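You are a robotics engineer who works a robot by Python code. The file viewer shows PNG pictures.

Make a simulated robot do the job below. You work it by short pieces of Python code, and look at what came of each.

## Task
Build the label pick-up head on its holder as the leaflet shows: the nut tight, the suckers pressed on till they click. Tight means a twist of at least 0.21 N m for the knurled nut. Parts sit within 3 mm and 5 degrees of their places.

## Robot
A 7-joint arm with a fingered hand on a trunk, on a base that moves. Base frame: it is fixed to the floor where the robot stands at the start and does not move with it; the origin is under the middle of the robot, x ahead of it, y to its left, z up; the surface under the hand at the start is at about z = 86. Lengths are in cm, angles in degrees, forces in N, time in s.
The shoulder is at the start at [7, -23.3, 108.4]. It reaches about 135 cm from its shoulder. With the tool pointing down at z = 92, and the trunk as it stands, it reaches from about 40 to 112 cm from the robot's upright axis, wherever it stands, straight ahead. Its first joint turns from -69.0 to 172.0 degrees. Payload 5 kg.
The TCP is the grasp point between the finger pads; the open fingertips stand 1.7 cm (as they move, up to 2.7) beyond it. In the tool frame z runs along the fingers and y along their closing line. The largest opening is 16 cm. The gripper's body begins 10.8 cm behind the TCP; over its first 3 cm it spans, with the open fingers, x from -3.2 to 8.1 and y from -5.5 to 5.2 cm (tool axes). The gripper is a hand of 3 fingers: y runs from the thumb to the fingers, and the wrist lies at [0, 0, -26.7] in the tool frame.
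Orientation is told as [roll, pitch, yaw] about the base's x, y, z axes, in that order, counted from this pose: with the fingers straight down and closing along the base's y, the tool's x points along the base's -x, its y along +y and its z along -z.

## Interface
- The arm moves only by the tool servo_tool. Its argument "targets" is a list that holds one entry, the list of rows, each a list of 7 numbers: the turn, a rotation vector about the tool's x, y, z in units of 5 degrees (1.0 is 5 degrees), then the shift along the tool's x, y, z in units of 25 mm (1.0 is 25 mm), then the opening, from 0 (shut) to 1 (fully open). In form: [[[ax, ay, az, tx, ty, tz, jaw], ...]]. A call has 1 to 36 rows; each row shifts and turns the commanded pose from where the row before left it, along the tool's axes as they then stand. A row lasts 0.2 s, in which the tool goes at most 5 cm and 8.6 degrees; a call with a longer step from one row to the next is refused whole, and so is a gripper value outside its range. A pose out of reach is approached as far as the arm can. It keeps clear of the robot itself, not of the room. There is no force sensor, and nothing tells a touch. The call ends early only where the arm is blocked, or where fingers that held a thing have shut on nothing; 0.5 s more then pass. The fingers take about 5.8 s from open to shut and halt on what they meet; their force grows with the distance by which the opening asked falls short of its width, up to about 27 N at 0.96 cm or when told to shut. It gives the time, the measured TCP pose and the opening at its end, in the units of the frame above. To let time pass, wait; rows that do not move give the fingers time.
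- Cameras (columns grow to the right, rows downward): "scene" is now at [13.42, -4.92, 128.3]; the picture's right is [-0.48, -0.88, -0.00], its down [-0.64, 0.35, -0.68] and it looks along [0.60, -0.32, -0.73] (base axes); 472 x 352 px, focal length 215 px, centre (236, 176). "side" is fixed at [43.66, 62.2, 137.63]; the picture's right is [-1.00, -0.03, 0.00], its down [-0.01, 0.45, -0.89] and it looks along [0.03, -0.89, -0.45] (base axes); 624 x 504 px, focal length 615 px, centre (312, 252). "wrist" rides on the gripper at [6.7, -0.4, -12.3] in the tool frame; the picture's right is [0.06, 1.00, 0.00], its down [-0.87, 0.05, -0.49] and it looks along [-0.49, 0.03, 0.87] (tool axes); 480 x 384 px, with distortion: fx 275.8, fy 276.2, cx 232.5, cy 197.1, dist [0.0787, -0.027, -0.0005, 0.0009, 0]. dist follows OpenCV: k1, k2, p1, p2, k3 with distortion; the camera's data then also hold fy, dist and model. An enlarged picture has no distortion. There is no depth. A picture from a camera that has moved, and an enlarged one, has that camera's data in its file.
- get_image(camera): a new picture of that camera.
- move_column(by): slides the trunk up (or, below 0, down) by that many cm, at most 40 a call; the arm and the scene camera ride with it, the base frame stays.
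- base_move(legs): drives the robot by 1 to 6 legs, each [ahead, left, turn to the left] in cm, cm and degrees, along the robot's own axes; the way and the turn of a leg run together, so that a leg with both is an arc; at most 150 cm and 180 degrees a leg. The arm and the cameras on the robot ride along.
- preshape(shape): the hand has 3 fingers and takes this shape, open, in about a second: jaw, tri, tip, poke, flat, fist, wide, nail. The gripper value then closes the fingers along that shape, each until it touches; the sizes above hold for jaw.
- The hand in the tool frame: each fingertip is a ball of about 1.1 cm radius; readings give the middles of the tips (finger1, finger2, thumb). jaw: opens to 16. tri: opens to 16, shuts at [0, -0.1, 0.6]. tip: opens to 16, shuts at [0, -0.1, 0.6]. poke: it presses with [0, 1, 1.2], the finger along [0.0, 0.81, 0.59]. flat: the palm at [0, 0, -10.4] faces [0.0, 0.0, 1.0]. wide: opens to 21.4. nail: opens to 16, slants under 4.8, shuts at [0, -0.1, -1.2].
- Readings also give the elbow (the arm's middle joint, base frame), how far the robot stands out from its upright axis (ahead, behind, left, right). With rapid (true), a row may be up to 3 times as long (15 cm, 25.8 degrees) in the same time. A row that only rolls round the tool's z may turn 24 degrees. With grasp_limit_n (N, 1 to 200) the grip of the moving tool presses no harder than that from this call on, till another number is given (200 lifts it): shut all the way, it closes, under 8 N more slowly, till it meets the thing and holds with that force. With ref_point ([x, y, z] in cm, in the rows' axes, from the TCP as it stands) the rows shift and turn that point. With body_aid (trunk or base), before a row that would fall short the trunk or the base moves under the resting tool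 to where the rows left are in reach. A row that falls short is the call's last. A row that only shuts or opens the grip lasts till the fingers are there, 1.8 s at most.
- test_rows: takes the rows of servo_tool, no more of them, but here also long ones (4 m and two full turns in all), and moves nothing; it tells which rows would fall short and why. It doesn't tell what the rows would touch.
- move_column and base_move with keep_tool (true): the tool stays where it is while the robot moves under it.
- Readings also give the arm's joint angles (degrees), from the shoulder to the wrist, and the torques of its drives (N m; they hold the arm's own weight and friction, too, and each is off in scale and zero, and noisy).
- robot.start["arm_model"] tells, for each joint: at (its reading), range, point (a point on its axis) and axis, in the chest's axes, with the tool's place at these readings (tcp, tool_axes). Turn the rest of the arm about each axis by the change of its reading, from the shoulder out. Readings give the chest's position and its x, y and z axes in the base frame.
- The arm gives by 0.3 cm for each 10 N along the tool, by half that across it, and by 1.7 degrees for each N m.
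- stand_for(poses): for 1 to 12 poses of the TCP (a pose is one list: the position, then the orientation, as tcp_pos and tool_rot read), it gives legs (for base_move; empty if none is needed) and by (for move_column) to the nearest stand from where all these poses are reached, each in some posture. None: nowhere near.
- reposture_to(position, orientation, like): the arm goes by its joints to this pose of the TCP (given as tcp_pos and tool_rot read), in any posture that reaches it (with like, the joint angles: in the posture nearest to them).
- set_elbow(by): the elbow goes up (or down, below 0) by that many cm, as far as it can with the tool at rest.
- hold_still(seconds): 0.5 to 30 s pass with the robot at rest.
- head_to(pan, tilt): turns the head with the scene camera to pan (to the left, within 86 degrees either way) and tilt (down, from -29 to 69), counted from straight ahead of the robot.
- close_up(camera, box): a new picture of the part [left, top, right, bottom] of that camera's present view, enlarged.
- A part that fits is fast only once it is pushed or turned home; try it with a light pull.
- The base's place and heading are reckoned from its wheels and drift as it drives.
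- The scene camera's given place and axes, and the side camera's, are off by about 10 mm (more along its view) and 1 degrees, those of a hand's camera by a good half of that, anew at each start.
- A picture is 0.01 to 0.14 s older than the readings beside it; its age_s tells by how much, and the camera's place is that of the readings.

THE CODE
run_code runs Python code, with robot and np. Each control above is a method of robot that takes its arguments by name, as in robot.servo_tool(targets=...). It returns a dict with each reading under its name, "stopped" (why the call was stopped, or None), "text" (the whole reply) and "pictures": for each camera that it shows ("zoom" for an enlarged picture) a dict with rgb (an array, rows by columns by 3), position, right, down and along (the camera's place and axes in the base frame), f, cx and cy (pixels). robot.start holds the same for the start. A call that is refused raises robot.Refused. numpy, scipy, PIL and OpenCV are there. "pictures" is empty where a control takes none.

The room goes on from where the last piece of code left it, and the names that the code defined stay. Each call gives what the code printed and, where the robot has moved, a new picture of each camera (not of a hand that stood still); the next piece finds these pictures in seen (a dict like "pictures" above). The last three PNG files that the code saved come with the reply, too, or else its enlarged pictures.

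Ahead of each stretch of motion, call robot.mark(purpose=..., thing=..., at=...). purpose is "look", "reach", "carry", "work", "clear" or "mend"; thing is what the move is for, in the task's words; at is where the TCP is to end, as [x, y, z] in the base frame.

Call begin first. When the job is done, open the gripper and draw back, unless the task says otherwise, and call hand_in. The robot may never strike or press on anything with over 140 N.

Request:
begin()

```text
The code runs in /workdir/runs/start0.
t: 0.0
tcp_pos: [76.7, -58.15, 116.12]
tool_rot: [0.1, 0.1, 0.1]
finger_gap: 15.99
shape: jaw
fingertips: [[1.42, 9.0, 0.75], [-1.51, 9.02, 0.72], [-0.01, -9.18, 0.53]]
joint angles: [-27.5, 146.7, 19.6, 74.6, -83.8, 51.6, 12.0]
joint torques: [53.7, 17.73, 4.34, -10.68, 0.56, -0.19, 0.28]
elbow: [32.11, -52.9, 149.2]
trunk travel left (down, up): [-47.4, 46.6]
robot x, y, heading: [0.06, 0.18, 0.2]
stands out: [81.5, 28.0, 28.0, 68.6]
chest position: [0.52, -0.46, 108.36]
chest axes: [[1.0, 0.0, -0.0039], [0.0, 1.0, 0.0048], [0.0039, -0.0048, 1.0]]
head pan, tilt: [-28.5, 46.8]
at 0 s; pictures: scene, wrist, side
```

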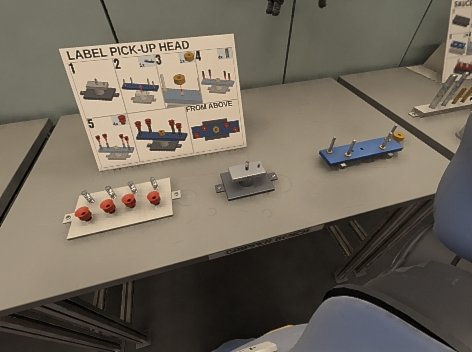

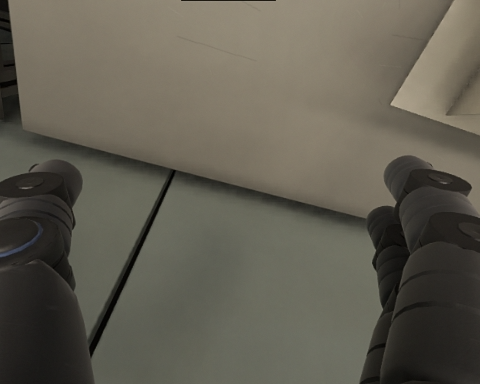

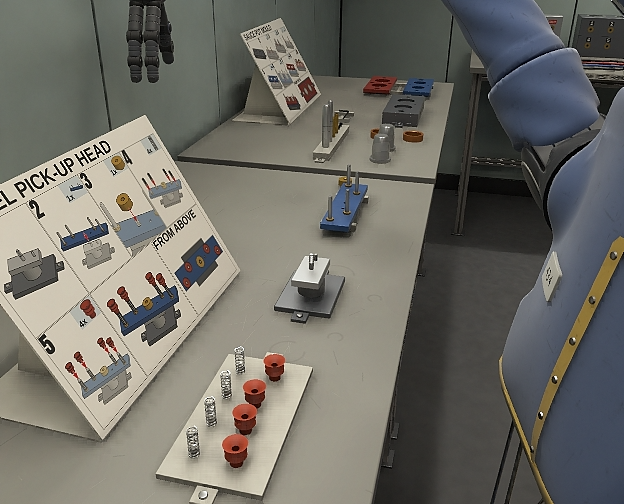

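```python
from PIL import Image
import json
def zoom(cam, box, name=None):
    r = robot.close_up(camera=cam, box=box)
    p = r['pictures']['zoom']
    if name: Image.fromarray(p['rgb']).save(name)
    return p
print(robot.start.keys())
print(json.dumps(robot.start['arm_model'], default=lambda o: np.array(o).tolist()))
z1=zoom('scene',[55,30,250,175],'a.png')
print({k:(v if k!='rgb' else v.shape) for k,v in z1.items()})
z2=zoom('scene',[60,45,160,120],'b.png')
z3=zoom('scene',[150,40,250,115],'c.png')
```

```text
dict_keys(['stopped', 'text', 't', 'tcp_pos', 'tool_rot', 'finger_gap', 'shape', 'fingertips', 'joint angles', 'joint torques', 'elbow', 'trunk travel left (down, up)', 'robot x, y, heading', 'stands out', 'chest position', 'chest axes', 'head pan, tilt', 'pictures', 'arm_model'])
{"at": [-27.47, 146.68, 19.62, 74.56, -83.8, 51.62, 11.97], "range": [[-66.0, 170.0], [-23.0, 147.0], [-147.0, 147.0], [2.0, 144.0], [-84.0, 84.0], [-115.0, 115.0], [-172.0, 172.0]], "point": [[6.58, -14.0, 0.15], [6.58, -22.8, 0.19], [13.02, -31.99, 12.75], [31.54, -52.39, 41.05], [74.01, -49.39, 41.47], [75.6, -56.67, 35.69], [75.64, -56.71, 30.19]], "axis": [[0.0, -1.0, 0.0048], [-0.8891, 0.0022, 0.4578], [0.3825, -0.5457, 0.7456], [-0.0617, 0.7901, 0.6099], [0.1234, -0.6003, 0.7902], [0.978, 0.2086, 0.0058], [0.0078, -0.0087, -0.9999]], "slides": [false, false, false, false, false, false, false], "tcp": [75.81, -56.9, 9.02], "tool_axes": [[-1.0, -0.0012, -0.0078], [-0.0011, 1.0, -0.0087], [0.0078, -0.0087, -0.9999]]}
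{'position': array([ 13.42,  -4.92, 128.3 ]), 'right': array([-0.4773, -0.8787, -0.0024]), 'down': array([-0.6436,  0.3514, -0.6799]), 'along': array([ 0.5983, -0.323 , -0.7333]), 'f': 520.3, 'cx': 438.1, 'cy': 353.9, 'age_s': 0.024, 'rgb': (352, 472, 3)}
at 0 s; pictures: a.png, b.png, c.png
```

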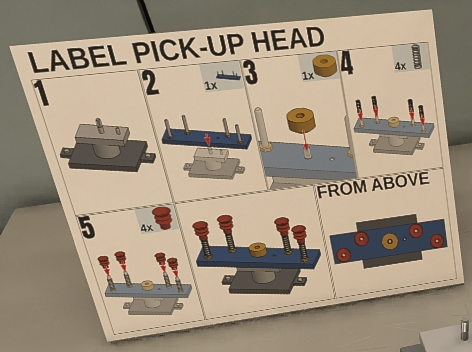

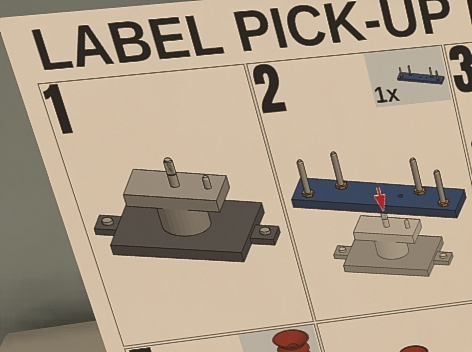

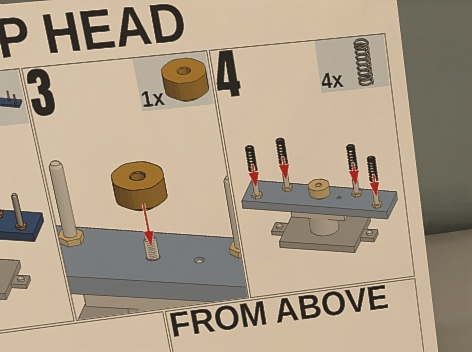

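```python
z1=zoom('scene',[80,108,150,170],'a.png')
z2=zoom('scene',[130,105,195,160],'b.png')
z3=zoom('scene',[183,100,249,150],'c.png')
```

```text
at 0 s; pictures: a.png, b.png, c.png
```

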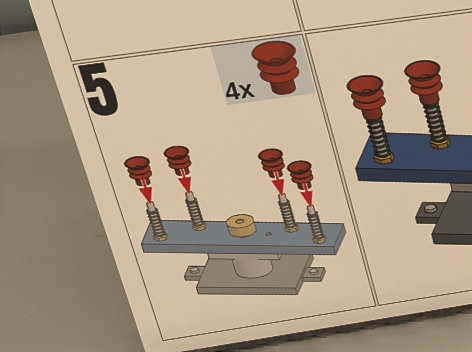

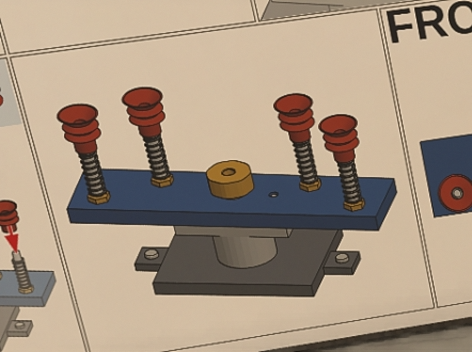

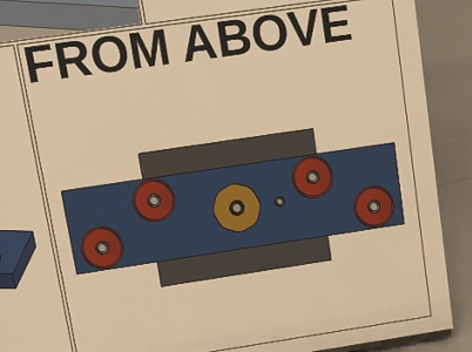

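```python
s_hold=zoom('scene',[206,150,286,210],'a.png')
s_plate=zoom('scene',[312,115,412,180],'b.png')
s_tray=zoom('scene',[58,165,188,250],'c.png')
```

```text
at 0 s; pictures: a.png, b.png, c.png
```

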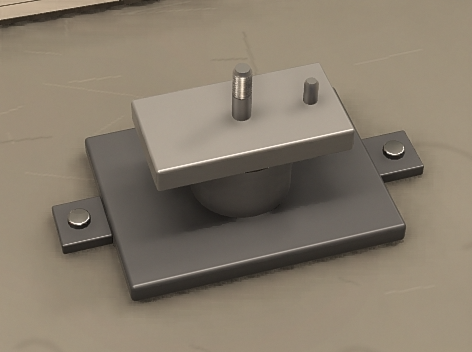

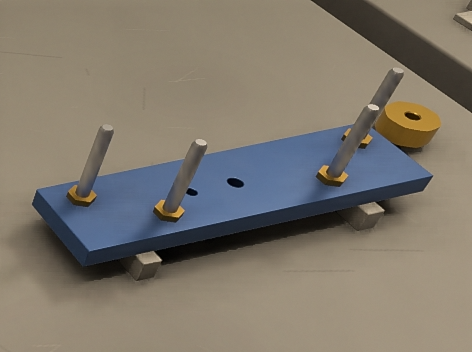

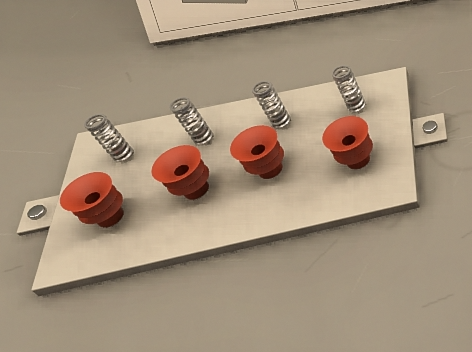

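```python
d_hold=zoom('side',[260,240,364,324],'a.png')
d_plate=zoom('side',[295,155,399,239],'b.png')
d_tray=zoom('side',[140,335,340,504],'c.png')
```

```text
at 0 s; pictures: a.png, b.png, c.png
```

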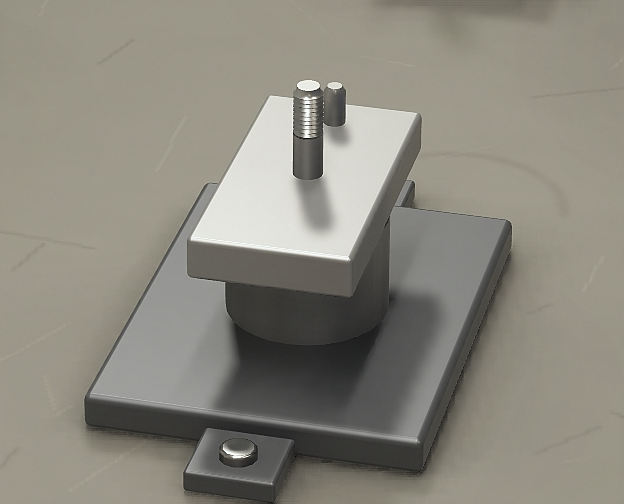

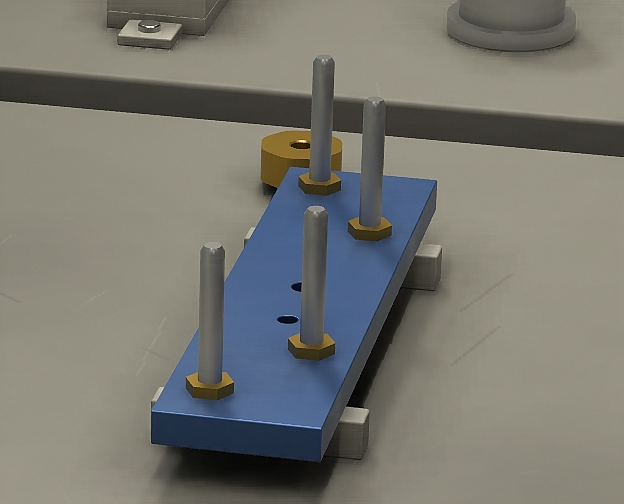

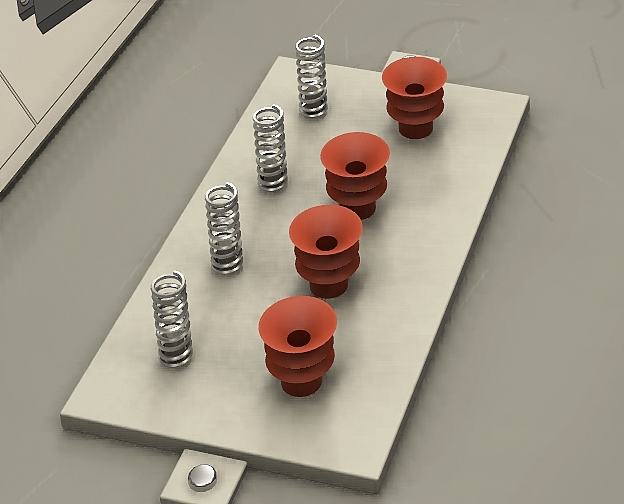

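```python
import cv2
from scipy.spatial.transform import Rotation as Rot
from scipy.optimize import least_squares
np.set_printoptions(precision=2, suppress=True, linewidth=150)
def camR(p): return np.array([p['right'],p['down'],p['along']],float).T
def ray(p,uv):
    d=np.array([(uv[0]-p['cx'])/p['f'],(uv[1]-p['cy'])/p.get('fy',p['f']),1.0])
    d=camR(p)@d
    return np.array(p['position'],float), d/np.linalg.norm(d)
def tri(obs):
    A=np.zeros((3,3));b=np.zeros(3);rs=[ray(p,uv) for p,uv in obs]
    for o,d in rs:
        M=np.eye(3)-np.outer(d,d);A+=M;b+=M@o
    X=np.linalg.solve(A,b)
    return X,[float(np.linalg.norm(np.cross(X-o,d))) for o,d in rs]
def onz(p,uv,z):
    o,d=ray(p,uv);return o+d*(z-o[2])/d[2]
def proj(p,X):
    c=camR(p).T@(np.array(X)-p['position'])
    return np.array([p['cx']+p['f']*c[0]/c[2],p['cy']+p.get('fy',p['f'])*c[1]/c[2]])
pts={
'stud':[(s_hold,(242,67)),(d_hold,(308,85))],
'dowel':[(s_hold,(311,81)),(d_hold,(335,85))],
'hb_fl':[(s_hold,(131,101)),(d_hold,(188,241))],
'hb_nl':[(s_hold,(157,173)),(d_hold,(352,259))],
'hb_nr':[(s_hold,(354,129)),(d_hold,(421,113))],
'hb_fr':[(s_hold,(320,64)),(d_hold,(269,96))],
'hbolt_l':[(s_hold,(78,216)),(d_hold,(238,447))],
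'base_nl':[(s_hold,(131,288)),(d_hold,(423,443))],
'base_fl':[(s_hold,(85,138)),(d_hold,(86,397))],
'base_nr':[(s_hold,(405,225)),(d_hold,(512,222))],
'p1':[(s_plate,(107,128)),(d_plate,(212,245))],
'p2':[(s_plate,(201,142)),(d_plate,(316,209))],
'p3':[(s_plate,(373,107)),(d_plate,(374,99))],
'p4':[(s_plate,(398,71)),(d_plate,(323,57))],
'pl_fl':[(s_plate,(36,191)),(d_plate,(151,412))],
'pl_nl':[(s_plate,(87,251)),(d_plate,(322,429))],
'pl_nr':[(s_plate,(433,176)),(d_plate,(437,180))],
'hole_s':[(s_plate,(191,192)),(d_plate,(287,319))],
'hole_c':[(s_plate,(235,183)),(d_plate,(303,287))],
'nut':[(s_plate,(413,116)),(d_plate,(301,144))],
's1':[(s_tray,(87,191)),(d_tray,(298,323))],
's2':[(s_tray,(176,163)),(d_tray,(326,229))],
's3':[(s_tray,(254,143)),(d_tray,(355,154))],
's4':[(s_tray,(346,132)),(d_tray,(414,77))],
'sp1':[(s_tray,(96,122)),(d_tray,(169,282))],
'sp2':[(s_tray,(181,105)),(d_tray,(222,192))],
'sp3':[(s_tray,(263,88)),(d_tray,(268,113))],
'sp4':[(s_tray,(343,72)),(d_tray,(310,43))],
'tr_nl':[(s_tray,(32,290)),(d_tray,(380,480))],
'tr_fl':[(s_tray,(78,133)),(d_tray,(61,414))],
'tr_nr':[(s_tray,(418,202)),(d_tray,(530,96))],
'tr_fr':[(s_tray,(406,67)),(d_tray,(279,56))],
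'tbolt_l':[(s_tray,(37,211)),(d_tray,(202,474))],
}
for k,o in pts.items():
    X,e=tri(o);print(k,X,np.round(e,2))
for k in ['scene','side','wrist']:
    print({a:b for a,b in robot.start['pictures'][k].items() if a!='rgb'})
print({a:b for a,b in s_hold.items() if a!='rgb'})
zz=zoom('side',[100,0,204,90],'a.png')
zz2=zoom('scene',[255,0,335,60],'b.png')
zz3=zoom('side',[175,400,265,475],'c.png')
```

```text
stud [ 46.4  -25.85  92.09] [0.36 0.36]
dowel [ 45.72 -29.    90.44] [0.4 0.4]
hb_fl [ 49.39 -22.04  89.34] [0.41 0.41]
hb_nl [ 45.02 -21.03  89.44] [0.44 0.44]
hb_nr [ 43.32 -29.77  89.22] [0.39 0.39]
hb_fr [ 47.64 -30.83  89.09] [0.43 0.43]
hbolt_l [ 47.86 -18.45  85.22] [0.48 0.48]
base_nl [ 43.06 -18.67  85.34] [0.47 0.47]
base_fl [ 52.06 -20.81  85.19] [0.46 0.46]
base_nr [ 40.57 -31.16  84.94] [0.46 0.46]
p1 [ 43.55 -52.84  91.47] [0.3 0.3]
p2 [ 40.01 -56.87  91.28] [0.26 0.26]
p3 [ 37.61 -69.59  90.82] [0.21 0.21]
p4 [ 39.42 -74.75  90.69] [0.19 0.19]
pl_fl [ 45.44 -51.03  86.04] [0.42 0.42]
pl_nl [ 39.71 -49.65  86.16] [0.4 0.4]
pl_nr [ 34.61 -76.34  84.97] [0.32 0.32]
hole_s [ 40.76 -60.01  85.74] [0.38 0.38]
hole_c [ 40.13 -63.49  85.55] [0.38 0.38]
nut [ 39.93 -82.9   84.04] [0.28 0.28]
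s1 [53.36 12.28 88.36] [0.39 0.39]
s2 [52.98  7.27 88.38] [0.4 0.4]
s3 [52.37  2.7  88.31] [0.43 0.43]
s4 [50.43 -2.69 88.25] [0.38 0.38]
sp1 [58.25 11.2  89.12] [0.44 0.44]
sp2 [57.17  6.21 89.12] [0.46 0.46]
sp3 [56.15  1.21 89.1 ] [0.46 0.46]
sp4 [55.1  -3.85 89.03] [0.46 0.46]
tr_nl [50.   16.71 85.49] [0.36 0.36]
tr_fl [62.04 13.96 85.27] [0.38 0.38]
tr_nr [45.31 -5.26 85.28] [0.51 0.51]
tr_fr [57.35 -8.04 85.19] [0.46 0.46]
tbolt_l [56.3  16.52 85.26] [0.42 0.42]
{'position': array([ 13.42,  -4.92, 128.3 ]), 'right': array([-0.48, -0.88, -0.  ]), 'down': array([-0.64,  0.35, -0.68]), 'along': array([ 0.6 , -0.32, -0.73]), 'f': 214.9, 'cx': 236.0, 'cy': 176.0, 'age_s': 0.024}
{'position': array([ 43.66,  62.2 , 137.63]), 'right': array([-1.  , -0.03,  0.  ]), 'down': array([-0.01,  0.45, -0.89]), 'along': array([ 0.03, -0.89, -0.45]), 'f': 615.3, 'cx': 312.0, 'cy': 252.0, 'age_s': 0.035}
{'position': array([ 70.11, -58.35, 128.38]), 'right': array([-0.06,  1.  ,  0.  ]), 'down': array([0.87, 0.05, 0.49]), 'along': array([ 0.49,  0.03, -0.87]), 'f': 275.8, 'cx': 232.5, 'cy': 197.1, 'fy': 276.2, 'dist': array([ 0.08, -0.03, -0.  ,  0.  ,  0.  ]), 'model': 'radial', 'age_s': 0.032}
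{'position': array([ 13.42,  -4.92, 128.3 ]), 'right': array([-0.48, -0.88, -0.  ]), 'down': array([-0.64,  0.35, -0.68]), 'along': array([ 0.6 , -0.32, -0.73]), 'f': 1261.0, 'cx': 177.3, 'cy': 152.5, 'age_s': 0.024}
at 0 s; pictures: a.png, b.png, c.png
```

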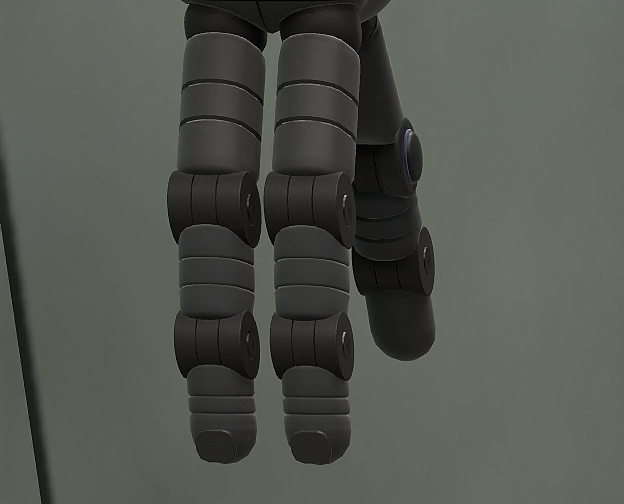

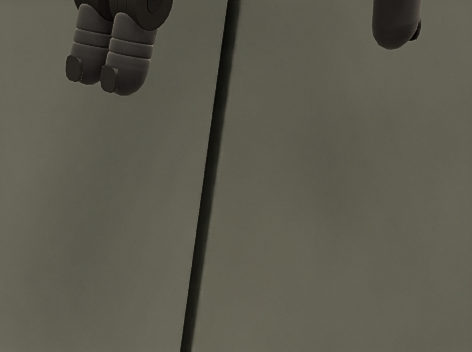

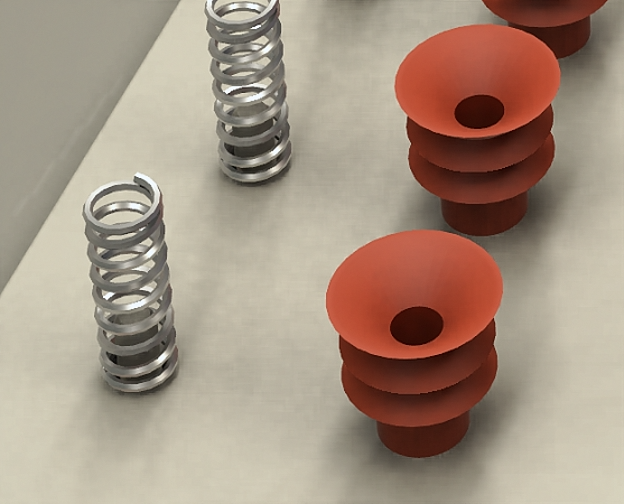

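```python
R0=np.diag([-1.,1,-1])
def Rtool(rpy): return Rot.from_euler('xyz',rpy,degrees=True).as_matrix()@R0
def rpy(R): return Rot.from_matrix(R@R0.T).as_euler('xyz',degrees=True)
def pose(r): return np.array(r['tcp_pos'],float),Rtool(r['tool_rot'])
def tips(r):
    p,R=pose(r);return p+np.array(r['fingertips'])@R.T
def meta(p): return {k:v for k,v in p.items() if k!='rgb'}
OBS=[]  # (cam, pic, name, uv, sigma px)
for k,o in pts.items():
    OBS.append(('scene',meta(o[0][0]),k,o[0][1],1.5));OBS.append(('side',meta(o[1][0]),k,o[1][1],1.5))
FIX={}
t0=tips(robot.start)
FIX['f1_0']=(t0[0],0.12);FIX['f2_0']=(t0[1],0.12);FIX['th_0']=(t0[2],0.12)
OBS+= [('side',meta(zz),'f1_0',(318,431),3),('side',meta(zz),'f2_0',(223,430),3),('side',meta(zz),'th_0',(404,329),3),
       ('scene',meta(zz2),'f1_0',(126,76),3),('scene',meta(zz2),'th_0',(393,29),3)]
LEVEL=[['hb_fl','hb_nl','hb_nr','hb_fr'],['base_nl','base_fl','base_nr'],['p1','p2','p3','p4'],['pl_fl','pl_nl','pl_nr','hole_s','hole_c'],['s1','s2','s3','s4'],['sp1','sp2','sp3','sp4'],['tr_nl','tr_fl','tr_nr','tr_fr'],['hbolt_l','tbolt_l']]
CAMS=['scene','side','wrist']
CORR={c:np.zeros(6) for c in CAMS}
def corrected(cam,p,c=None):
    c=CORR[cam] if c is None else c
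    R=camR(p);U,_,Vt=np.linalg.svd(R);R=U@Vt
    q=dict(p);q['position']=np.array(p['position'])+R@c[3:6]
    R2=R@Rot.from_rotvec(np.radians(c[:3])).as_matrix()
    q['right'],q['down'],q['along']=R2.T
    return q
P={}
def BA(verbose=True):
    names=sorted({o[2] for o in OBS})
    names=[n for n in names if n in FIX or sum(o[2]==n for o in OBS)>1]
    for n in names:
        if n not in P:
            P[n]=FIX[n][0].copy() if n in FIX else tri([(corrected(o[0],o[1]),o[3]) for o in OBS if o[2]==n])[0]
    idx={n:i for i,n in enumerate(names)}
    ob=[o for o in OBS if o[2] in idx]
    ci=np.array([CAMS.index(o[0]) for o in ob]);pi=np.array([idx[o[2]] for o in ob])
    Rn=np.array([camR(o[1]) for o in ob]);pn=np.array([o[1]['position'] for o in ob])
    f=np.array([[o[1]['f'],o[1].get('fy',o[1]['f'])] for o in ob]);cc=np.array([[o[1]['cx'],o[1]['cy']] for o in ob]);uv=np.array([o[3] for o in ob],float);sg=np.array([o[4] for o in ob],float)
    def rp(x):
        C=x[:18].reshape(3,6);X=x[18:].reshape(-1,3)
        dR=Rot.from_rotvec(np.radians(C[:,:3])).as_matrix()
        v=np.einsum('nji,nj->ni',Rn,X[pi]-pn)-C[ci,3:]
        v=np.einsum('nji,nj->ni',dR[ci],v)
        return cc+f*v[:,:2]/v[:,2:]-uv
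    def res(x):
        C=x[:18].reshape(3,6);X=x[18:].reshape(-1,3)
        r=[(rp(x)/sg[:,None]).ravel()]
        r.append((C/np.array([[1,1,1,1,1,1.5],[1,1,1,1,1,1.5],[.6,.6,.6,.6,.6,.8]])).ravel())
        for n,(v,s) in FIX.items():
            if n in idx: r.append((X[idx[n]]-v)/s)
        for g in LEVEL:
            z=np.array([X[idx[n],2] for n in g if n in idx]);r.append((z-z.mean())/0.03)
        return np.concatenate(r)
    x0=np.concatenate([CORR[c] for c in CAMS]+[P[n] for n in names])
    s=least_squares(res,x0,loss='soft_l1',f_scale=2)
    for i,c in enumerate(CAMS): CORR[c]=s.x[6*i:6*i+6]
    for n in names: P[n]=s.x[18+3*idx[n]:21+3*idx[n]]
    e=rp(s.x)
    if verbose:
        print('cost',s.cost,CORR)
        for o,ee in zip(ob,e):
            if np.linalg.norm(ee)>2*o[4]: print('  res',o[0],o[2],ee)
BA()
for n in P: print(n,P[n])
for po in ([[41,-61,89,0,0,-101],[46,-25,92,0,0,79]],[[41,-61,89,0,0,79],[46,-25,92,0,0,-101]],[[40,-80,87,0,0,0],[57,11,90,0,0,0]]):
    print(robot.stand_for(poses=po)['text'])
```

```text
cost 9.300072663225514 {'scene': array([ 0.72, -1.32, -0.06, -0.47,  0.13,  0.5 ]), 'side': array([ 0.2 ,  0.35, -0.21, -0.09,  0.42,  0.19]), 'wrist': array([-0.,  0., -0., -0.,  0.,  0.])}
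base_fl [ 51.58 -18.72  86.84]
base_nl [ 42.9  -16.82  86.85]
base_nr [ 40.41 -28.48  86.83]
dowel [ 45.38 -26.57  91.99]
f1_0 [ 75.22 -49.17 115.4 ]
f2_0 [ 78.22 -49.12 115.42]
hb_fl [ 48.98 -19.96  90.81]
hb_fr [ 47.21 -28.19  90.8 ]
hb_nl [ 44.77 -19.1   90.83]
hb_nr [ 43.05 -27.29  90.82]
hbolt_l [ 47.56 -16.59  86.74]
hole_c [ 39.83 -57.48  88.43]
hole_s [ 40.45 -54.53  88.44]
nut [ 39.56 -74.12  87.64]
p1 [ 43.11 -48.37  93.53]
p2 [ 39.7  -51.8   93.53]
p3 [ 37.38 -62.74  93.53]
p4 [ 39.07 -67.25  93.52]
pl_fl [ 44.96 -46.62  88.43]
pl_nl [ 39.5  -45.43  88.44]
pl_nr [ 34.62 -68.25  88.44]
s1 [53.   13.27 89.53]
s2 [52.63  8.34 89.53]
s3 [52.02  3.88 89.53]
s4 [50.09 -1.36 89.52]
sp1 [57.75 12.27 90.36]
sp2 [56.7   7.36 90.36]
sp3 [55.69  2.47 90.35]
sp4 [54.63 -2.44 90.35]
stud [ 46.04 -23.63  93.48]
tbolt_l [55.84 17.52 86.71]
th_0 [ 76.74 -67.32 115.56]
tr_fl [61.37 15.04 86.69]
tr_fr [56.79 -6.42 86.69]
tr_nl [49.73 17.58 86.69]
tr_nr [45.14 -3.89 86.68]
legs: []
by: -10.0
legs: [[0.0, 0.0, -15.0]]
by: 0.0
legs: []
by: 0.0
at 0 s; pictures: scene, wrist, side
```

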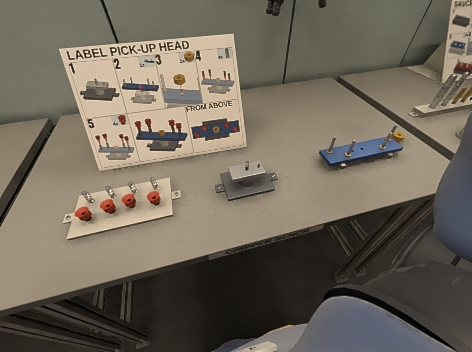

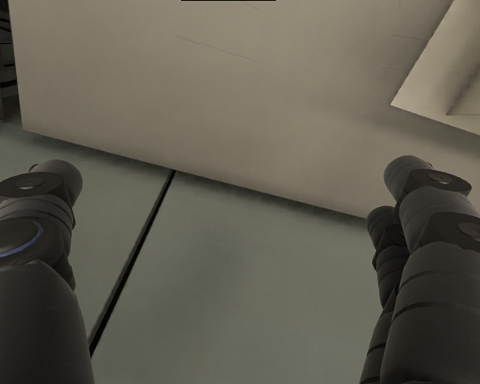

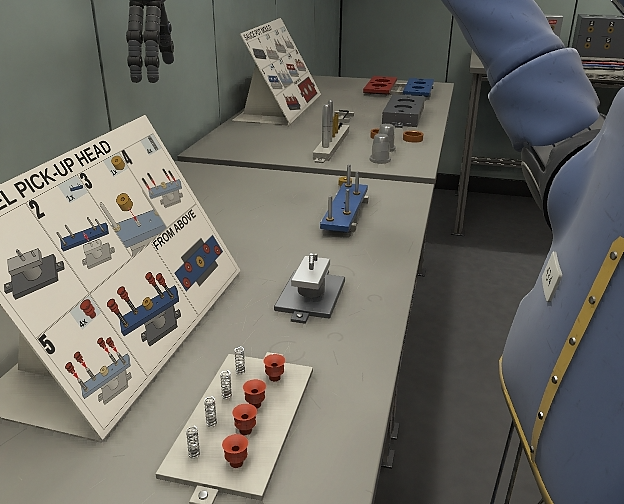

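```python
from scipy.spatial.transform import Slerp
def row(p0,Ra,p1,Rb,g):
    rv=np.degrees(Rot.from_matrix(Ra.T@Rb).as_rotvec())/5
    t=Ra.T@(np.array(p1,float)-p0)/2.5
    return [*map(float,rv),*map(float,t),float(g)]
def Y(yaw): return Rtool([0,0,yaw])
def test(wps,start=None):
    p,R=start if start is not None else pose(last)
    rows=[]
    for q,S in wps:
        rows.append(row(p,R,q,S,0.5));p,R=np.array(q,float),S
    r=robot.test_rows(targets=[rows]);return r
last=robot.start
r=test([([41,-55,108],Y(-102)),([39.8,-57.5,88.4],Y(-102)),([39.8,-57.5,100],Y(-102)),([44,-45,102],Y(-12)),([46,-24,100],Y(78)),([46,-24,92],Y(78))])
print(r)
r=test([([41,-55,108],Y(78)),([39.8,-57.5,88.4],Y(78)),([39.8,-57.5,100],Y(78)),([44,-45,102],Y(-12)),([46,-24,100],Y(-102)),([46,-24,92],Y(-102))])
print(r['text'])
```

```text
{'stopped': None, 'text': 'would fall short: row 6 (row 6: joint 2, 4 at its end (1 is at the shoulder); short by 2.1 cm and 0.0 degrees; the last pose is in reach with the trunk moved by -5.0 cm; with body_aid the robot looks for a place from which the rows are in reach)\nfingertips at the last pose, as now bent (base frame): [[36.9, -23.4, 91.3], [37.5, -20.4, 91.3], [55.0, -25.7, 91.6]]', 'would fall short': 'row 6 (row 6: joint 2, 4 at its end (1 is at the shoulder); short by 2.1 cm and 0.0 degrees; the last pose is in reach with the trunk moved by -5.0 cm; with body_aid the robot looks for a place from which the rows are in reach)', 'fingertips at the last pose, as now bent (base frame)': [[36.9, -23.4, 91.3], [37.5, -20.4, 91.3], [55.0, -25.7, 91.6]], 'pictures': {}}
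would fall short: row 5, 6 (row 5: joint 7 at its end (1 is at the shoulder); short by 3.1 cm and 13.0 degrees; the last pose is in reach with the trunk moved by -5.0 cm; with body_aid the robot looks for a place from which the rows are in reach)
fingertips at the last pose, as now bent (base frame): [[55.1, -24.2, 91.4], [54.5, -27.1, 91.4], [37.0, -21.9, 91.5]]
at 0 s; pictures: scene, wrist, side
```

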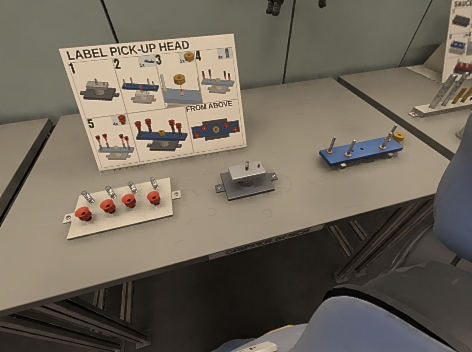

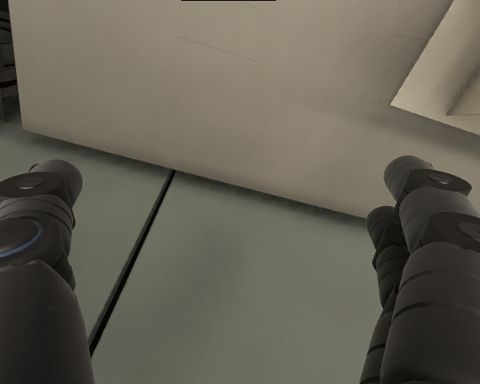

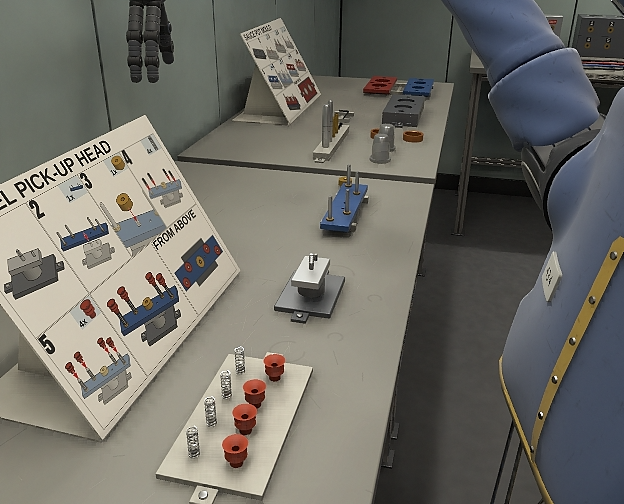

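```python
AM=robot.start['arm_model']
q_at=np.array(AM['at']);rng=np.array(AM['range']);jp=np.array(AM['point']);ja=np.array(AM['axis']);ja/=np.linalg.norm(ja,axis=1)[:,None]
tcp0=np.array(AM['tcp']);TA=np.array(AM['tool_axes']).T
def rod(a,t):
    K=np.array([[0,-a[2],a[1]],[a[2],0,-a[0]],[-a[1],a[0],0]]);return np.eye(3)+np.sin(t)*K+(1-np.cos(t))*K@K
def fk(q):
    R=np.eye(3);t=np.zeros(3);ps=[]
    for i in range(7):
        ps.append(R@jp[i]+t)
        Ri=rod(ja[i],np.radians(q[i]-q_at[i]));t=t+R@(jp[i]-Ri@jp[i]);R=R@Ri
    return R@tcp0+t,R@TA,np.array(ps)
mid=rng.mean(1);half=(rng[:,1]-rng[:,0])/2
def ik(p,R,q0=None):
    def f(q):
        a,B,_=fk(q)
        m=half-np.abs(q-mid)
        return np.concatenate([(a-p)*3,np.degrees(Rot.from_matrix(B.T@R).as_rotvec())*3,np.exp(-m/12)])
    s=least_squares(f,q_at if q0 is None else q0,max_nfev=60)
    return s.x,(half-np.abs(s.x-mid))
chest=np.array(robot.start['chest position'])
T=[([39.8,-57.5,88.4],-102),([46,-24,92],78),([46,-24,102],0),([57,12,90],0),([39.5,-74,87],0)]
for back,up in [(0,-10),(0,-20),(0,0),(10,0),(15,0),(10,-10),(15,-10),(20,0),(20,-10),(15,10)]:
    print(back,up)
    for p,y in T:
        q,m=ik(np.array(p)-chest+[back,0,-up],Y(y));print('   ',q.round(0),m.min().round(0),m.argmin()+1,(fk(q)[2][3]+chest-[back,0,-up]).round(0))
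```

```text
0 -10
    [ 20. 132. -17. 132. -67.  34. 137.] 12.0 4 [ -2. -66. 134.]
    [-21. 134.  52. 140. -67.  41.   9.] 4.0 4 [ 24. -62. 136.]
    [-11. 137.  50. 133. -70.  52.  79.] 10.0 2 [ 18. -59. 141.]
    [-57. 167.  87. 112. -80.  31. 102.] -20.0 2 [ 54. -32. 129.]
    [ 20. 132. -32. 116. -66.  33.  13.] 15.0 2 [ -2. -66. 134.]
0 -20
    [ 21. 138. -11. 126. -73.  44. 131.] 9.0 2 [ -4. -61. 128.]
    [-11. 137.  50. 133. -70.  52.   1.] 10.0 2 [ 18. -59. 131.]
    [ -4. 143.  46. 124. -75.  62.  68.] 4.0 2 [ 12. -55. 135.]
    [-48. 168.  86. 107. -81.  41.  96.] -21.0 2 [ 48. -32. 126.]
    [ 19. 138. -26. 111. -72.  42.   8.] 9.0 2 [ -3. -62. 128.]
0 0
    [ 16. 126. -23. 135. -62.  22. 140.] 9.0 4 [  1. -69. 140.]
    [-32. 133.  51. 145. -64.  27.  13.] -1.0 4 [ 30. -62. 142.]
    [-21. 134.  52. 140. -67.  41.  87.] 4.0 4 [ 24. -62. 146.]
    [-66. 168.  86. 115. -80.  21. 104.] -21.0 2 [ 58. -31. 131.]
    [ 19. 127. -38. 118. -61.  24.  17.] 20.0 2 [ -0. -69. 140.]
10 0
    [ -1. 125.  -8. 126. -61.  24. 141.] 18.0 4 [  1. -69. 141.]
    [-39. 135.  52. 132. -67.  26.   3.] 12.0 2 [ 25. -60. 140.]
    [-29. 137.  51. 128. -70.  37.  77.] 10.0 2 [ 20. -59. 146.]
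    [-69. 168.  84. 102. -83.  20.  91.] -21.0 2 [ 49. -31. 129.]
    [  2. 125. -23. 110. -59.  26.  20.] 22.0 2 [ -1. -70. 140.]
15 0
    [ -9. 126.  -1. 120. -61.  25. 141.] 21.0 2 [  1. -69. 141.]
    [-42. 137.  52. 126. -68.  26.  -2.] 10.0 2 [ 23. -59. 139.]
    [-33. 139.  52. 122. -71.  37.  73.] 8.0 2 [ 18. -57. 145.]
    [-70. 169.  83.  95. -85.  20.  84.] -22.0 2 [ 45. -30. 128.]
    [ -6. 125. -15. 105. -59.  28.  20.] 22.0 2 [ -1. -70. 139.]
10 -10
    [  4. 131.  -5. 123. -66.  34. 138.] 16.0 2 [ -2. -66. 135.]
    [-29. 137.  51. 128. -70.  37.  -1.] 10.0 2 [ 20. -59. 136.]
    [-20. 141.  49. 122. -73.  48.  71.] 6.0 2 [ 15. -56. 141.]
    [-61. 169.  85.  99. -85.  29.  88.] -22.0 2 [ 46. -30. 126.]
    [  5. 130. -20. 107. -64.  35.  16.] 17.0 2 [ -3. -67. 134.]
15 -10
    [ -3. 131.   1. 117. -66.  34. 138.] 16.0 2 [ -2. -66. 135.]
    [-33. 139.  52. 122. -71.  37.  -5.] 8.0 2 [ 18. -57. 135.]
    [-25. 143.  50. 115. -75.  46.  66.] 4.0 2 [ 14. -54. 140.]
    [-62. 170.  84.  92. -88.  27.  81.] -23.0 2 [ 42. -29. 124.]
    [ -3. 130. -13. 102. -64.  36.  17.] 17.0 2 [ -3. -67. 134.]
20 0
    [-17. 127.   6. 114. -62.  26. 140.] 20.0 2 [  0. -68. 140.]
    [-45. 139.  53. 119. -70.  26.  -6.] 8.0 2 [ 20. -57. 139.]
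    [-37. 142.  52. 115. -73.  36.  68.] 5.0 2 [ 16. -56. 144.]
    [-71. 171.  83.  87. -87.  19.  77.] -24.0 2 [ 40. -28. 126.]
    [-15. 125.  -7. 100. -59.  30.  20.] 22.0 2 [ -1. -69. 139.]
20 -10
    [-11. 131.   6. 111. -66.  35. 137.] 16.0 2 [ -2. -65. 135.]
    [-37. 142.  52. 115. -73.  36. -10.] 5.0 2 [ 16. -56. 134.]
    [-29. 145.  50. 109. -77.  45.  62.] 2.0 2 [ 12. -53. 140.]
    [-64. 172.  83.  83. -90.  26.  74.] -25.0 2 [ 38. -27. 123.]
    [-10. 130.  -7.  97. -64.  37.  17.] 17.0 2 [ -3. -66. 134.]
15 10
    [ 142.   79. -141.  119.  -86.    8.  138.] -2.0 5 [  2. -78. 127.]
    [-51. 137.  50. 127. -64.  16.   0.] 10.0 2 [ 27. -59. 144.]
    [-42. 137.  52. 126. -68.  26.  76.] 10.0 2 [ 23. -59. 149.]
    [-76. 169.  80.  96. -81.  13.  86.] -22.0 2 [ 46. -30. 132.]
    [-13. 120. -15. 106. -54.  21.  22.] 27.0 2 [  2. -72. 144.]
at 0 s; pictures: none, as the robot has not moved
```

```python
sc=corrected('scene',meta(robot.start['pictures']['scene']));sd=corrected('side',meta(robot.start['pictures']['side']))
print('leaflet TR',tri([(sc,(233,33.5)),(sd,(147,115))]))
print('leaflet BR',tri([(sc,(246.5,146)),(sd,(239.5,270))]))
print('leaflet BL',tri([(sc,(99,170.5)),(sd,(103,438))]))
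print('edge',onz(sc,(0,311),86.1),onz(sc,(435,197),86.1),onz(sd,(372,503),86.1),onz(sd,(434,184),86.1))
T=[([39.8,-57.5,88.4],-102),([46,-24,92],78),([47,-14,103],0),([58,12,90],0),([58,12,100],0),([39.5,-74,87],0)]
out=[]
for bx in (0,-5,-10,-15):
  for by in (10,20,30,40):
    for h in (-12,0,10,20,30):
      for up in (0,):
        Rb=Rot.from_euler('z',h,degrees=True).as_matrix();ms=[]
        for p,y in T:
            pc=Rb.T@(np.array(p)-chest-[bx,by,up])
            q,m=ik(pc,Rb.T@Y(y),np.array([-20,130,10,110,-65,30,50-y]));ms.append(m[:6].min())
        out.append((min(ms),bx,by,h,up,np.round(ms)))
out.sort(key=lambda a:-a[0])
for o in out[:30]: print(o)
```

```text
leaflet TR (array([ 72.57, -34.04, 112.63]), [0.20326640166572083, 0.20326640166566398])
leaflet BR (array([ 58.62, -30.73,  86.58]), [0.048664294431202876, 0.04866429443118706])
leaflet BL (array([68.66, 10.1 , 86.79]), [0.030257124406494588, 0.030257124406508396])
edge [40.49 27.83 86.1 ] [ 20.39 -61.07  86.1 ] [38.59 17.57 86.1 ] [ 18.47 -75.89  86.1 ]
(np.float64(12.772114129107024), -15, 30, 20, 0, array([18., 17., 13., 17., 13., 26.]))
(np.float64(12.643348343481989), -10, 40, 10, 0, array([23., 19., 13., 16., 13., 31.]))
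(np.float64(12.496695533580606), -5, 40, 10, 0, array([21., 17., 12., 16., 14., 30.]))
(np.float64(11.850818717186115), -10, 30, 20, 0, array([16., 16., 12., 17., 14., 24.]))
(np.float64(11.547487536547465), -15, 40, 20, 0, array([22., 17., 12., 19., 15., 34.]))
(np.float64(11.063869851040977), 0, 40, 0, 0, array([22., 19., 14., 13., 11., 27.]))
(np.float64(11.034143792153742), -15, 40, 10, 0, array([24., 19., 14., 15., 11., 31.]))
(np.float64(10.896661009855961), -5, 30, 10, 0, array([18., 15., 14., 13., 11., 24.]))
(np.float64(10.710614314324346), -10, 20, 20, 0, array([14., 11., 11., 13., 11., 18.]))
(np.float64(10.550346772213317), -5, 30, 20, 0, array([13., 13., 11., 11., 14., 21.]))
(np.float64(10.085345798273778), -10, 40, 20, 0, array([19., 15., 10., 18., 15., 33.]))
(np.float64(9.477864393219505), -15, 20, 30, 0, array([ 9., 14., 11., 18., 14., 16.]))
(np.float64(9.39057496899619), -15, 20, 20, 0, array([16., 16., 14., 12.,  9., 21.]))
(np.float64(9.35281922758793), 0, 40, 10, 0, array([19., 16., 11.,  9., 13., 29.]))
(np.float64(9.264920635409652), -10, 30, 10, 0, array([20., 19., 14., 12.,  9., 26.]))
(np.float64(9.087639532261306), -5, 40, 0, 0, array([23., 20., 14., 11.,  9., 27.]))
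(np.float64(8.820531843755191), -15, 30, 30, 0, array([12., 12.,  9., 20., 15., 23.]))
(np.float64(8.627126707204297), -15, 10, 30, 0, array([ 9.,  9., 11., 14., 11., 11.]))
(np.float64(8.400487268955175), 0, 30, 10, 0, array([16., 10.,  8.,  9., 12., 23.]))
(np.float64(8.216162744295218), -5, 40, 20, 0, array([17., 12.,  8., 12., 15., 30.]))
(np.float64(7.4807426061115905), -15, 30, 10, 0, array([22., 20., 14., 10.,  7., 26.]))
(np.float64(7.007476426087663), -15, 40, 30, 0, array([18., 11.,  7., 21., 15., 34.]))
(np.float64(6.96120930263595), -10, 40, 0, 0, array([23., 19., 14.,  9.,  7., 25.]))
(np.float64(6.876013830789304), -10, 30, 30, 0, array([ 9.,  9.,  7., 13., 16., 20.]))
(np.float64(5.939041148251761), 0, 30, 0, 0, array([21., 13., 11.,  7.,  6., 24.]))
(np.float64(5.864300601434053), -10, 20, 30, 0, array([ 6.,  9.,  9., 14., 15., 12.]))
(np.float64(5.37922150649041), -5, 20, 20, 0, array([10.,  5.,  6., 13., 12., 15.]))
(np.float64(5.361147887786871), -5, 20, 10, 0, array([17.,  8.,  9.,  6.,  5., 21.]))
(np.float64(5.332274734166674), 0, 40, 20, 0, array([14.,  9.,  6.,  5.,  9., 28.]))
(np.float64(5.163879519620934), -10, 10, 20, 0, array([13.,  5.,  9.,  7.,  5., 15.]))
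at 0 s; pictures: none, as the robot has not moved
```

```python
LOG=[]
def show(r):
    print('t',r.get('t'),'stopped',r.get('stopped'),'tcp',r['tcp_pos'],'rot',r['tool_rot'],'gap',r['finger_gap'],'\n tips',r['fingertips'],'\n q',r['joint angles'],'tau',r['joint torques'],'\n chest',r.get('chest position'),'base',r.get('robot x, y, heading'))
def send(rows,**kw):
    global last
    r=robot.servo_tool(targets=[rows],**kw);last=r;LOG.append({k:v for k,v in r.items() if k!='pictures'});return r
def curve(ps,rad=4.0):
    ps=[np.array(p,float) for p in ps];out=[ps[0]]
    for i in range(1,len(ps)-1):
        a,b,c=ps[i-1],ps[i],ps[i+1]
        la,lc=np.linalg.norm(a-b),np.linalg.norm(c-b)
        ra=min(rad,la*(0.5 if i>1 else 0.6));rc=min(rad,lc*(0.5 if i<len(ps)-2 else 0.9))
        A=b+(a-b)/la*ra;C=b+(c-b)/lc*rc
        for t in np.linspace(0,1,12): out.append((1-t)**2*A+2*t*(1-t)*b+t*t*C)
    out.append(ps[-1]);out=np.array(out)
    s=np.r_[0,np.cumsum(np.linalg.norm(np.diff(out,axis=0),axis=1)+1e-9)]
    return (lambda u: np.array([np.interp(u*s[-1],s,out[:,k]) for k in range(3)])),s[-1]
def ease(t,a=0.25):
    v=1/(1-a)
    return v*t*t/(2*a) if t<a else (1-v*(1-t)**2/(2*a) if t>1-a else v*(t-a/2))
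G=[1.0]
def plan(wps,yaw=None,g=None,v=3.5,w=8.0,turn=(0,1),gspan=(0,1),rp=(0,0),start=None,nmin=2):
    p0,Ra=pose(last) if start is None else start
    e0=rpy(Ra);e1=np.array([rp[0],rp[1],e0[2] if yaw is None else yaw],float)
    if yaw is not None and 'YAW' in globals(): e0[2]+=360*np.round((YAW-e0[2])/360)
    fn,L=curve([p0]+list(wps));g0=G[0];g1=g0 if g is None else g
    for n in range(nmin,200):
        rows=[];p,R=p0,Ra
        for i in range(1,n+1):
            t=i/n;u=ease(t);k=ease(float(np.clip((t-turn[0])/(turn[1]-turn[0]),0,1)),0.15);kg=np.clip((t-gspan[0])/(gspan[1]-gspan[0]),0,1)
            q=fn(u);S=Rtool(e0+(e1-e0)*k);rows.append(row(p,R,q,S,g1 if kg>0 else g0));p,R=q,S
        A=np.array(rows)
        if np.linalg.norm(A[:,:3],axis=1).max()*5<=w and np.linalg.norm(A[:,3:6],axis=1).max()*2.5<=v: break
    return rows
def go(wps,yaw=None,g=None,kw={},**k):
    global YAW
    rows=plan(wps,yaw,g,**k)
    assert len(rows)<=36,len(rows)
    t=robot.test_rows(targets=[rows])
    if 'row' in str(t.get('would fall short')): print('NOT SENT',t['text']);return None
    r=send(rows,**kw)
    if g is not None: G[0]=g
    if yaw is not None: YAW=yaw
    print(len(rows),'rows');show(r);return r
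YAW=0
rows=plan([[41,-57.5,111],[39.8,-57.5,104]],-102,0.56)
print(len(rows),robot.test_rows(targets=[rows]))
robot.mark(purpose='reach',thing='blue plate',at=[39.8,-57.5,88.5])
r=go([[41,-57.5,111],[39.8,-57.5,104]],-102,0.56)
```

```text
17 {'stopped': None, 'text': 'every row is in reach\nfingertips at the last pose, as now bent (base frame): [[48.8, -57.7, 103.4], [48.2, -60.6, 103.4], [30.7, -55.3, 103.6]]', 'every row is in reach': '', 'fingertips at the last pose, as now bent (base frame)': [[48.8, -57.7, 103.4], [48.2, -60.6, 103.4], [30.7, -55.3, 103.6]], 'pictures': {}}
17 rows
t 4.5 stopped None tcp [39.7, -57.35, 104.19] rot [0.1, 0.1, -102.3] gap 8.97 
 tips [[1.59, 5.55, 0.5], [-1.49, 5.58, 0.61], [0.04, -5.75, 0.47]] 
 q [22.0, 133.1, -10.3, 129.3, -73.9, 40.0, 135.0] tau [8.39, 23.15, 6.22, -9.05, 0.6, -0.34, 0.32] 
 chest [0.1, -0.61, 108.33] base [0.06, 0.18, 0.2]
at 4 s; pictures: scene, wrist, side
```

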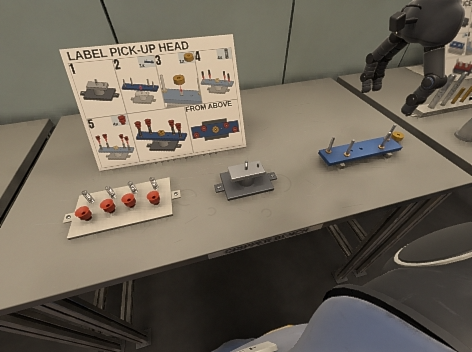

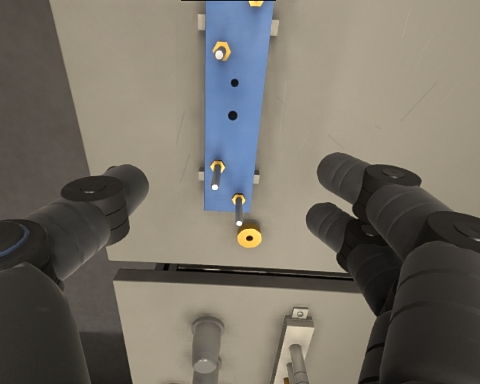

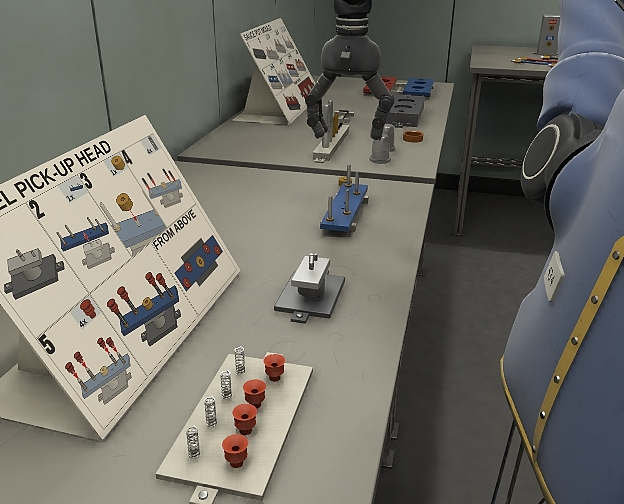

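```python
r1=last
w1a=zoom('wrist',[165,20,305,132],'a.png')
w1b=zoom('wrist',[165,150,305,262],'b.png')
d1=zoom('side',[298,70,402,154],'c.png')
print(meta(w1a))
for n in ['hole_c','hole_s','p2']: print(n,proj(w1a,P[n]))
for n in ['p3','p4','nut','pl_nr']: print(n,proj(w1b,P[n]))
print([proj(corrected('side',d1),t) for t in tips(r1)])
```

```text
{'position': array([ 40.63, -50.88, 116.41]), 'right': array([ 0.99, -0.15,  0.  ]), 'down': array([-0.13, -0.86,  0.49]), 'along': array([-0.07, -0.48, -0.87]), 'f': 954.2, 'cx': 231.5, 'cy': 600.9, 'age_s': 0.044}
hole_c [235.47 327.94]
hole_s [241.53 217.  ]
p2 [191.06 121.16]
p3 [177.14 141.09]
p4 [261.14 266.72]
nut [293.78 319.81]
pl_nr [134.41 220.53]
[array([128.85, 368.9 ]), array([149.  , 347.86]), array([476.83, 381.03])]
at 4 s; pictures: a.png, b.png, c.png
```

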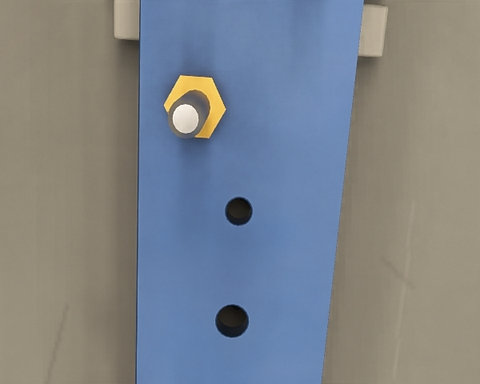

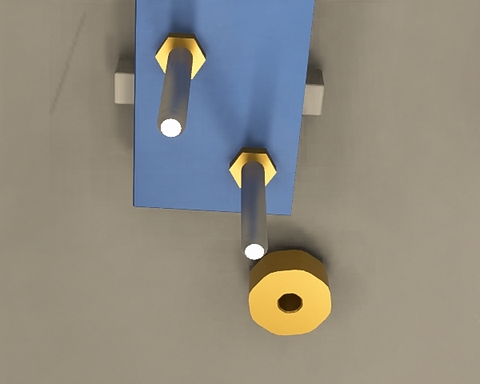

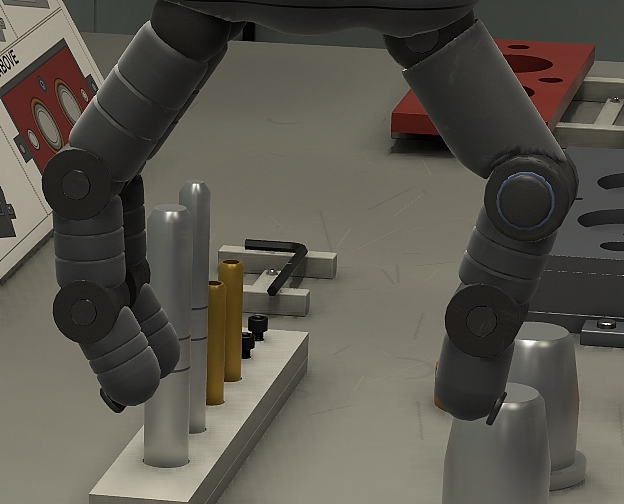

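```python
s1=zoom('scene',[350,60,430,120],'a.png')
w1c=zoom('wrist',[290,140,420,244],'b.png')
w1d=zoom('wrist',[50,140,180,244],'c.png')
print([proj(corrected('scene',s1),t) for t in tips(r1)])
print([proj(w1c,t) for t in tips(r1)],[proj(w1d,t) for t in tips(r1)])
```

```text
[array([ 90.94, 166.33]), array([151.56, 158.95]), array([334.27, 290.71])]
[array([219.49,  88.92]), array([164.24, 277.87]), array([-621.87,  148.23])] [array([1090.83,   89.11]), array([1035.66,  277.76]), array([250.78, 148.33])]
at 4 s; pictures: a.png, b.png, c.png
```

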